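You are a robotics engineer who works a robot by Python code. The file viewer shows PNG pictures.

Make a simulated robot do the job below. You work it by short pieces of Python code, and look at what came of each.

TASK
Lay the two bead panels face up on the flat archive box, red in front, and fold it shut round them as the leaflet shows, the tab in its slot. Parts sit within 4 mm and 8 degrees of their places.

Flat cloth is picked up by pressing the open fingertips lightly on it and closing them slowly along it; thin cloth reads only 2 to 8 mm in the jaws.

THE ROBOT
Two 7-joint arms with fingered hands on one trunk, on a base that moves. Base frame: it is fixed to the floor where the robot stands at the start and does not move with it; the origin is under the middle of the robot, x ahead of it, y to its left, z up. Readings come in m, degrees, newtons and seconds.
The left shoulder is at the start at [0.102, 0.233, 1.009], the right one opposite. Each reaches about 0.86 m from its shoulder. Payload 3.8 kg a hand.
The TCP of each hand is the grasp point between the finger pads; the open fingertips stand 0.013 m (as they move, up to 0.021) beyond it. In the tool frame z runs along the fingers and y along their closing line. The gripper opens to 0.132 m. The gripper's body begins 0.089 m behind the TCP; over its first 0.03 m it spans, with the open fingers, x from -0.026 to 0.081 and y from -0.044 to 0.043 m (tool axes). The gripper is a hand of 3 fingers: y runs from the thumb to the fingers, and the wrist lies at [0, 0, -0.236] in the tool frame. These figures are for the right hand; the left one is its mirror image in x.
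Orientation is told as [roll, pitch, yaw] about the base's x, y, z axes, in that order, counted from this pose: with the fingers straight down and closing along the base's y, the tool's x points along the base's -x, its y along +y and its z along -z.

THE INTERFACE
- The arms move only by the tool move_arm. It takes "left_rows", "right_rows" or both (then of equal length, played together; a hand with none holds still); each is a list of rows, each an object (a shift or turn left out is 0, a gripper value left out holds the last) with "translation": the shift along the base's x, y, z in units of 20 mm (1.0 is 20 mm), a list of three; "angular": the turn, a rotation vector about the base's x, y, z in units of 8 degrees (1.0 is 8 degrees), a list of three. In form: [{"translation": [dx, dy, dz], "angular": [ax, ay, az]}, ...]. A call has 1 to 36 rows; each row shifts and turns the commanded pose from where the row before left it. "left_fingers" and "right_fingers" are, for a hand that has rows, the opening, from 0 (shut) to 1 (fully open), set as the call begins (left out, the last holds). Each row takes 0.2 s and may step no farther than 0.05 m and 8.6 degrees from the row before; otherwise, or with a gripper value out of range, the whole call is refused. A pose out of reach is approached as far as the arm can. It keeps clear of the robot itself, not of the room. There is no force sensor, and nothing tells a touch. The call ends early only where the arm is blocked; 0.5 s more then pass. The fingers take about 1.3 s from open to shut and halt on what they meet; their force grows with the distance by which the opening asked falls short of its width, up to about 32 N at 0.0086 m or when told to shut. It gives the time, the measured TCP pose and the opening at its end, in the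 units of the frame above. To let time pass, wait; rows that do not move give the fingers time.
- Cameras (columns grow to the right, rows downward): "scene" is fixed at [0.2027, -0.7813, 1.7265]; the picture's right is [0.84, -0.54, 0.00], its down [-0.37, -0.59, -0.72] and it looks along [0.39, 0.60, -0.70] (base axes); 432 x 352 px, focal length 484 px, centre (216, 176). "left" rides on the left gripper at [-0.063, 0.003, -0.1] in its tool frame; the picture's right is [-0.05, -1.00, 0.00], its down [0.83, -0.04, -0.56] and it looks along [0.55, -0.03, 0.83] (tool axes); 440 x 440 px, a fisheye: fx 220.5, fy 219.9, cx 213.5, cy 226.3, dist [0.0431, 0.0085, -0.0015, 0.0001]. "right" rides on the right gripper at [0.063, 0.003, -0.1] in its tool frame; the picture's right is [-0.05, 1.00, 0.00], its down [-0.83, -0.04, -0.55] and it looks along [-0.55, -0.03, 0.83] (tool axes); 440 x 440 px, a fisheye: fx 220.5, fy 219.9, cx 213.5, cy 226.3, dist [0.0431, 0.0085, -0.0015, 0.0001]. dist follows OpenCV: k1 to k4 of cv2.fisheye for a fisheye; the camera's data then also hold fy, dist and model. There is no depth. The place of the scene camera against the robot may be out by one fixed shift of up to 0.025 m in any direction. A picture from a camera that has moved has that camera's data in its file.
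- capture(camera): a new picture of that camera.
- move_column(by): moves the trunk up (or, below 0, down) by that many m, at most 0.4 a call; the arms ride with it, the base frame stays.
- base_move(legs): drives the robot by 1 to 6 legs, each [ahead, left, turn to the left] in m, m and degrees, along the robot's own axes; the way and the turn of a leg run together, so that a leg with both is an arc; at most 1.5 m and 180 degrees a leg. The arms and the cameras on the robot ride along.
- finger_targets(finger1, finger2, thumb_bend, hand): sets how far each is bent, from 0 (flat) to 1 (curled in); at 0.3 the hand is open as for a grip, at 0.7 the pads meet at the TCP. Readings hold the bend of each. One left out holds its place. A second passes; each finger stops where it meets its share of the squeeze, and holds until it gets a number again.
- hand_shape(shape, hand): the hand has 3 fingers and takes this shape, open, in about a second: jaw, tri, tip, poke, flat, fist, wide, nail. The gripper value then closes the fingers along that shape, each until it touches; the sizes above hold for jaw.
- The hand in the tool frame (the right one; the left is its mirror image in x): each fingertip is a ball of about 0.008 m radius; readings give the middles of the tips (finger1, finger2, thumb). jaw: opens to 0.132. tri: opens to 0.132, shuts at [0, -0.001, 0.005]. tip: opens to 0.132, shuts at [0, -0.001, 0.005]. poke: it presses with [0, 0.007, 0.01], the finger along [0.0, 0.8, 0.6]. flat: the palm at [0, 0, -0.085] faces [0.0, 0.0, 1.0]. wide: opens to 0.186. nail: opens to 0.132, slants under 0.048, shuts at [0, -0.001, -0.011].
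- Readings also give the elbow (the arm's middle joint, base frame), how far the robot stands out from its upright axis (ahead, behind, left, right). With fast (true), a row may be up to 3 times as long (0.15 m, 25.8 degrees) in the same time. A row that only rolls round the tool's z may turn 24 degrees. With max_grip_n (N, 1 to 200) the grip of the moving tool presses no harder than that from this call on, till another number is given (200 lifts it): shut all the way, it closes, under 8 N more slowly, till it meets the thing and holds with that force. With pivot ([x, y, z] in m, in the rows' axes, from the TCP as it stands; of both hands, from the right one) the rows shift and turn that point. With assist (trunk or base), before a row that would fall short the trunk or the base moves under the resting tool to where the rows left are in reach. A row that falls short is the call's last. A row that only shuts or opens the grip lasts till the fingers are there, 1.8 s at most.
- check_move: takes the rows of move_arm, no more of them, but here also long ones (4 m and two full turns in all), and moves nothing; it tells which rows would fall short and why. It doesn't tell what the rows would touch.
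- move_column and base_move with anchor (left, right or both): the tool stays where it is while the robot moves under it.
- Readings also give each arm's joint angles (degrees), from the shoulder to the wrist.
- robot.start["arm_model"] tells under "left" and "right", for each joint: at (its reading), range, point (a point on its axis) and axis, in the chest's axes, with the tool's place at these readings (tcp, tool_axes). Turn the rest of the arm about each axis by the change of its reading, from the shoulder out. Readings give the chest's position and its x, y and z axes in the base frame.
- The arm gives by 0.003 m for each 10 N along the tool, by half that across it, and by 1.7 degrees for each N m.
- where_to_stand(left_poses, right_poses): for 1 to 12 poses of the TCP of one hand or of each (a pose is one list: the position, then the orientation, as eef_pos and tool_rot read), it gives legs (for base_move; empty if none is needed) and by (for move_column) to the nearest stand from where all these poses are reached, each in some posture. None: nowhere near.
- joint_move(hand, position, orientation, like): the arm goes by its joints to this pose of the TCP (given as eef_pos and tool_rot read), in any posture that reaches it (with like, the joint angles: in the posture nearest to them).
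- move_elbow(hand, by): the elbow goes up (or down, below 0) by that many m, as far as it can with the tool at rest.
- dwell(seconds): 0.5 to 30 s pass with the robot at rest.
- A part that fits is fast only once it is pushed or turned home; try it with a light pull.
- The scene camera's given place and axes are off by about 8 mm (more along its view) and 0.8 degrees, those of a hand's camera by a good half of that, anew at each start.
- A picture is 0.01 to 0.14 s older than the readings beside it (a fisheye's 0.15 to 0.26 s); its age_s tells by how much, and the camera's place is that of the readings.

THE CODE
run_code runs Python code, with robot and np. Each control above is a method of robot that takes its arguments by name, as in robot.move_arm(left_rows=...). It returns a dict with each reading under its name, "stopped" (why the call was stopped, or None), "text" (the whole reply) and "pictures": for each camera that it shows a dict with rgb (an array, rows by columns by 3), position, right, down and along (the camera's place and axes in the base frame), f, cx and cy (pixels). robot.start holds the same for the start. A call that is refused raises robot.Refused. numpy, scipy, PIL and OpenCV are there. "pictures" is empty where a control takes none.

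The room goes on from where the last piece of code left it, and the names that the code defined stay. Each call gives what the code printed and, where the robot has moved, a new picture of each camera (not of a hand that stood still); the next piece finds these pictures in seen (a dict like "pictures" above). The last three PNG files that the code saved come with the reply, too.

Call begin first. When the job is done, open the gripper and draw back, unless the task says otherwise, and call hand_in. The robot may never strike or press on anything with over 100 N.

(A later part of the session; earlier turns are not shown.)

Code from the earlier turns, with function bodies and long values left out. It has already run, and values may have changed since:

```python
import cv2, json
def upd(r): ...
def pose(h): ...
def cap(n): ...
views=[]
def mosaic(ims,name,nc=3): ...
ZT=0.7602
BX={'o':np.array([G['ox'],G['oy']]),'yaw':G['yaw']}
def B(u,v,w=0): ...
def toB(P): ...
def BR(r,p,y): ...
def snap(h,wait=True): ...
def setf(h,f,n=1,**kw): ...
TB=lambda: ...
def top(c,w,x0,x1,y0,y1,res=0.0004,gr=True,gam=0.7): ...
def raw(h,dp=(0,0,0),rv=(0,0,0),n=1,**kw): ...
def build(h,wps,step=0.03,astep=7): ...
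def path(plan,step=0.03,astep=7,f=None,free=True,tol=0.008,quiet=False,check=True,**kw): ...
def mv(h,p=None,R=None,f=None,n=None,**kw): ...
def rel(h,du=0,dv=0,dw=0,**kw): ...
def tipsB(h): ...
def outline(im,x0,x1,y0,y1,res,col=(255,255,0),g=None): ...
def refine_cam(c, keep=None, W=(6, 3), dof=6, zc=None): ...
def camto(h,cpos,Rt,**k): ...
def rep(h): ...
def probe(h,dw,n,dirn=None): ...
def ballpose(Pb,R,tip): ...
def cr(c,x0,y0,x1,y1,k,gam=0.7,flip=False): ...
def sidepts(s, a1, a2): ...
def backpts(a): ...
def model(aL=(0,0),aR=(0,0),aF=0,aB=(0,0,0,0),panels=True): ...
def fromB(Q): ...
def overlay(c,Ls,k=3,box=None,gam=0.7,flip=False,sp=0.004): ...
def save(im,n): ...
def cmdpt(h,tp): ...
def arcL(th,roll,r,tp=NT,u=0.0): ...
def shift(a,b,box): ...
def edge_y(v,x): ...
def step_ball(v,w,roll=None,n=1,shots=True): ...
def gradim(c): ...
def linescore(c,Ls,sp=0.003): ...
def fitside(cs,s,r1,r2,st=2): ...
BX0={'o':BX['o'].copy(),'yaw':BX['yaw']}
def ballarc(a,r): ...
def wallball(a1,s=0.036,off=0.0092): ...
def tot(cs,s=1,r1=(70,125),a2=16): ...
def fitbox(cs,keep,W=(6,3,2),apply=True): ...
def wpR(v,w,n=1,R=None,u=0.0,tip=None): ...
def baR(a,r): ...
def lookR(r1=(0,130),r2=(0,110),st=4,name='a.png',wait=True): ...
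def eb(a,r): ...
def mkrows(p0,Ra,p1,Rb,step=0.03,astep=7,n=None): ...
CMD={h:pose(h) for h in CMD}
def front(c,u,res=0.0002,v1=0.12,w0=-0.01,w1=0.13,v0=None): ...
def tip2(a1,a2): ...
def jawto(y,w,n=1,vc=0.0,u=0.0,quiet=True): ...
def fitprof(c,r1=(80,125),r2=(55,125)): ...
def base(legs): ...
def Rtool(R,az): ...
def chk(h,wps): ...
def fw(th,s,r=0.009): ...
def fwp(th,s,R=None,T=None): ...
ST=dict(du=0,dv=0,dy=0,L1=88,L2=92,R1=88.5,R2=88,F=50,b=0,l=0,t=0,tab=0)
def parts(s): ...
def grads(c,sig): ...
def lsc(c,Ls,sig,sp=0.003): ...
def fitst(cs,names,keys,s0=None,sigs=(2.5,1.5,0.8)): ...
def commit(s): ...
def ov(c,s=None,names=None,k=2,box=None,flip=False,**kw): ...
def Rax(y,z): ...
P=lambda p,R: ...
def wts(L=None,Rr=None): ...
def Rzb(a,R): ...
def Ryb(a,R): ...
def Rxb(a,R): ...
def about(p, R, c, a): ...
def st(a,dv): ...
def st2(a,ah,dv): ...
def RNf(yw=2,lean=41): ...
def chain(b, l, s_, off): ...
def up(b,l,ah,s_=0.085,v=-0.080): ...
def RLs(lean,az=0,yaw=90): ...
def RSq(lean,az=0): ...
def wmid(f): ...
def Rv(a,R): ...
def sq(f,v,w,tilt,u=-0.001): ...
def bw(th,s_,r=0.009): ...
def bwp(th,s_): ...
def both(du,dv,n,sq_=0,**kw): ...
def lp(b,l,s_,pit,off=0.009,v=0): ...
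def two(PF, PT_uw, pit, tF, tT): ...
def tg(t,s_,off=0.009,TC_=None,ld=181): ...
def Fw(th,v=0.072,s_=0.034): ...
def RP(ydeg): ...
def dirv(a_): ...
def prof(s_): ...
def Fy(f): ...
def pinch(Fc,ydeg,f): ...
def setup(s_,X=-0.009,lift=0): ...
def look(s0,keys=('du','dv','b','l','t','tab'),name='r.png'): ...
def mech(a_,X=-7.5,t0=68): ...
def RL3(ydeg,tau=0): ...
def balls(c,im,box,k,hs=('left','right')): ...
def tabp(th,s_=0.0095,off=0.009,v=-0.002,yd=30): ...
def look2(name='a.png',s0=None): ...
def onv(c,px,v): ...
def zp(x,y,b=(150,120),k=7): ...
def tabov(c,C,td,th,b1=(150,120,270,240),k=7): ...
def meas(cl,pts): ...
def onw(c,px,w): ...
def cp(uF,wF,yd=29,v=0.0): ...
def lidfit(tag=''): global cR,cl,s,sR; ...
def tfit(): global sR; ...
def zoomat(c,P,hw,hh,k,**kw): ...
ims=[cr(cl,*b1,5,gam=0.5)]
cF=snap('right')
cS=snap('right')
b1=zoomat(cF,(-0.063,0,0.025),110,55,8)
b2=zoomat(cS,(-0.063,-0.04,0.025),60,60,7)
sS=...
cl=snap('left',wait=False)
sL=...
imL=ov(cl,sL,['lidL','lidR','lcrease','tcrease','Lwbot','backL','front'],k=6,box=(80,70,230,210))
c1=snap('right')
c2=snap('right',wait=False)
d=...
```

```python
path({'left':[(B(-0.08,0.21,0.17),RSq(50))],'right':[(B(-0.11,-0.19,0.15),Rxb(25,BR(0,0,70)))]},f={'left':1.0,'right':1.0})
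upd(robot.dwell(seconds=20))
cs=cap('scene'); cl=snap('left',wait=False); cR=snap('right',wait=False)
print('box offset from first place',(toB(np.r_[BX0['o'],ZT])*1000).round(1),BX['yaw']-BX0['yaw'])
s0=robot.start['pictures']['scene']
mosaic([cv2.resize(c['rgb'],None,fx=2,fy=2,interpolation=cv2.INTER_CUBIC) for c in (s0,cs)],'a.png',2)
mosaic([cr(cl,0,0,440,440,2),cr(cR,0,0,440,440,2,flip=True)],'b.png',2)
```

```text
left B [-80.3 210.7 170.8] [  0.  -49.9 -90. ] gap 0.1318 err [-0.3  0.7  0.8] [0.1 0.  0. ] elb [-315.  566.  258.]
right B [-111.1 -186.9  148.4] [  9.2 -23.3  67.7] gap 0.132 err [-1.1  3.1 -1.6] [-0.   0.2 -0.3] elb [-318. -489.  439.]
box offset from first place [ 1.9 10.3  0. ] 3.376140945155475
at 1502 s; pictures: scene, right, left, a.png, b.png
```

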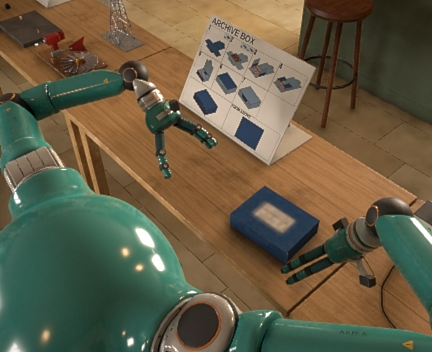

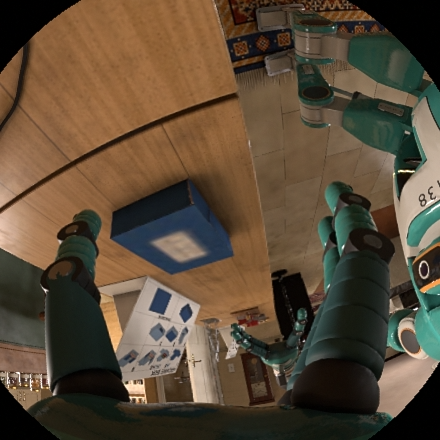

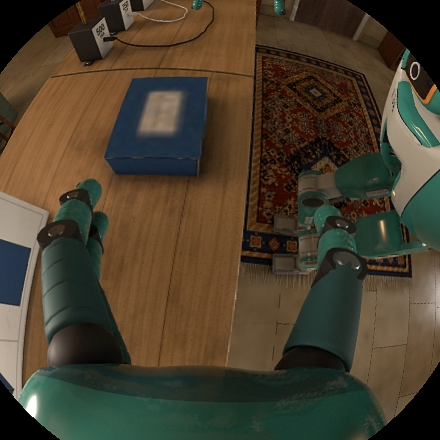

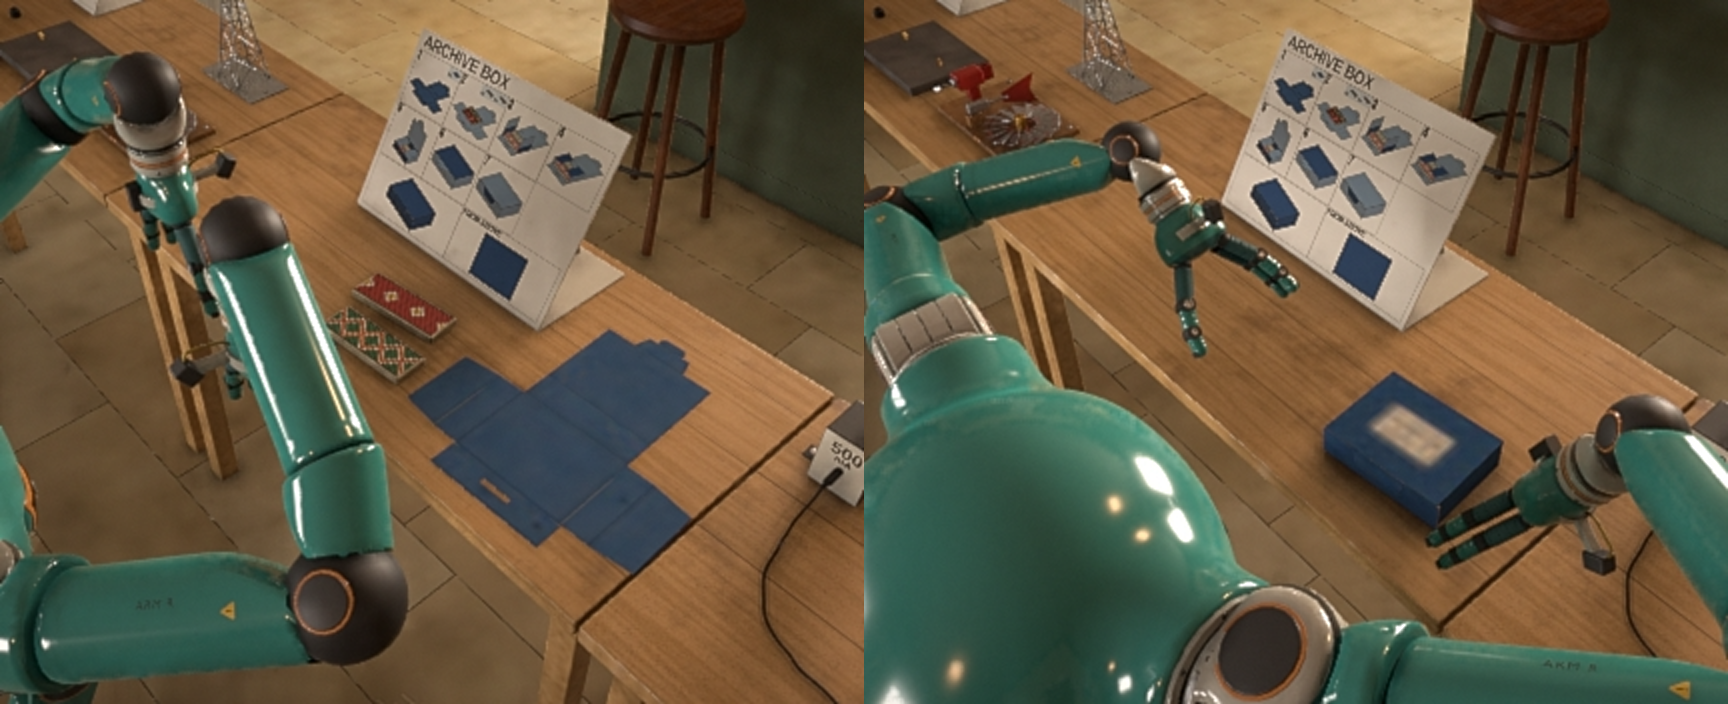

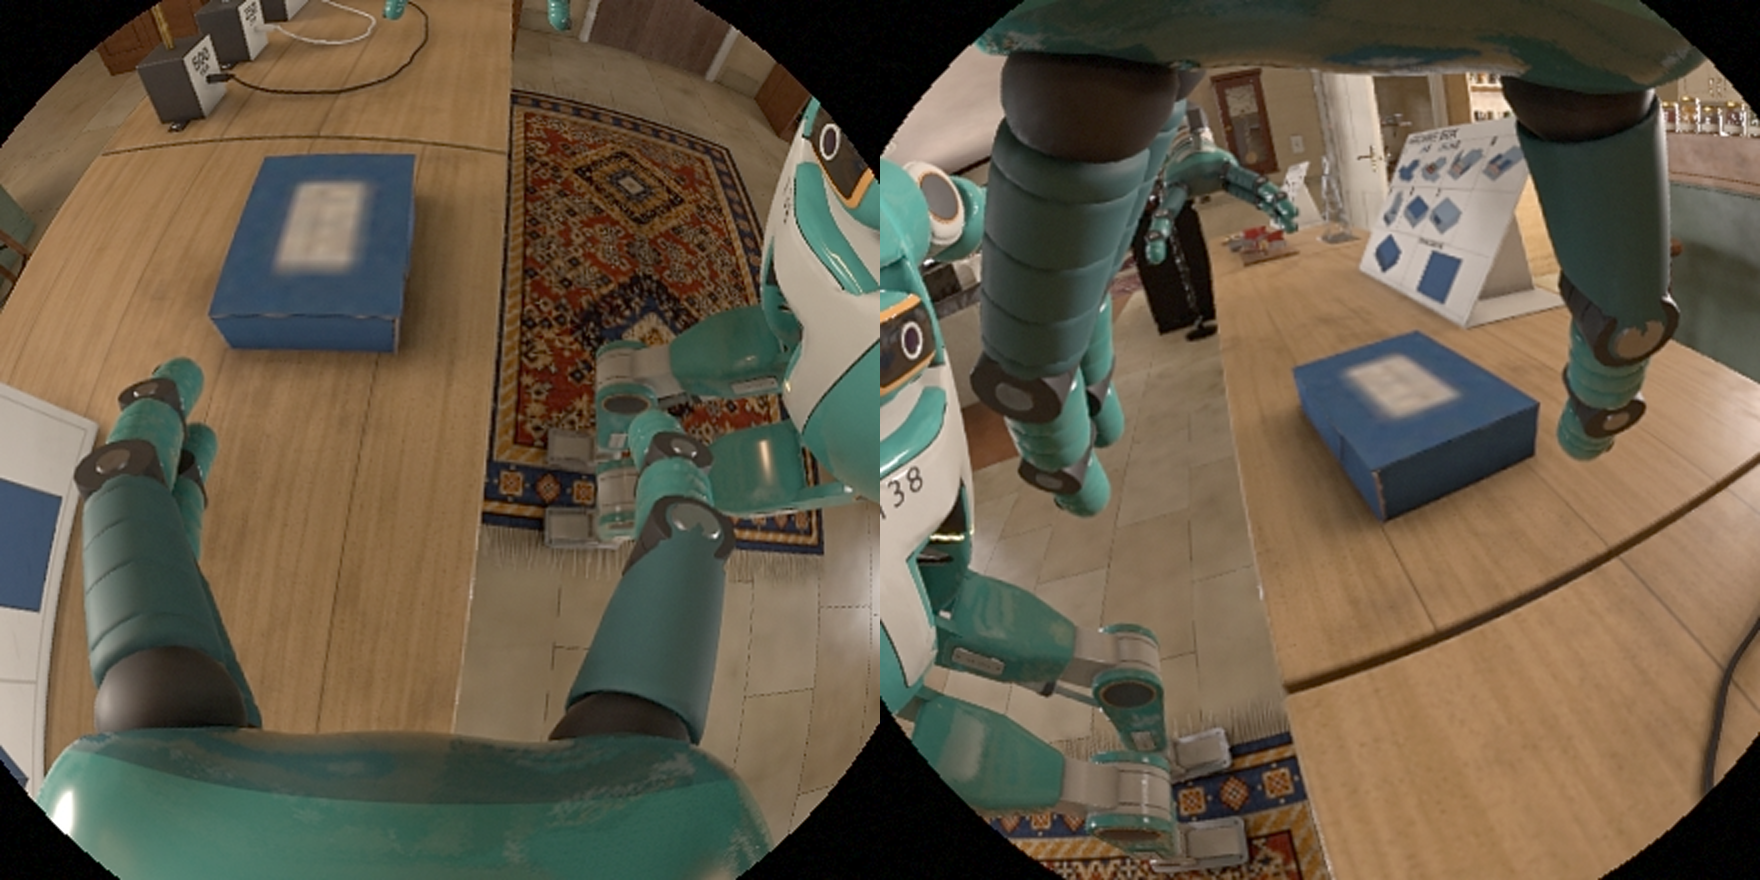

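Request:
hand_in()

```text
Handed in.
```

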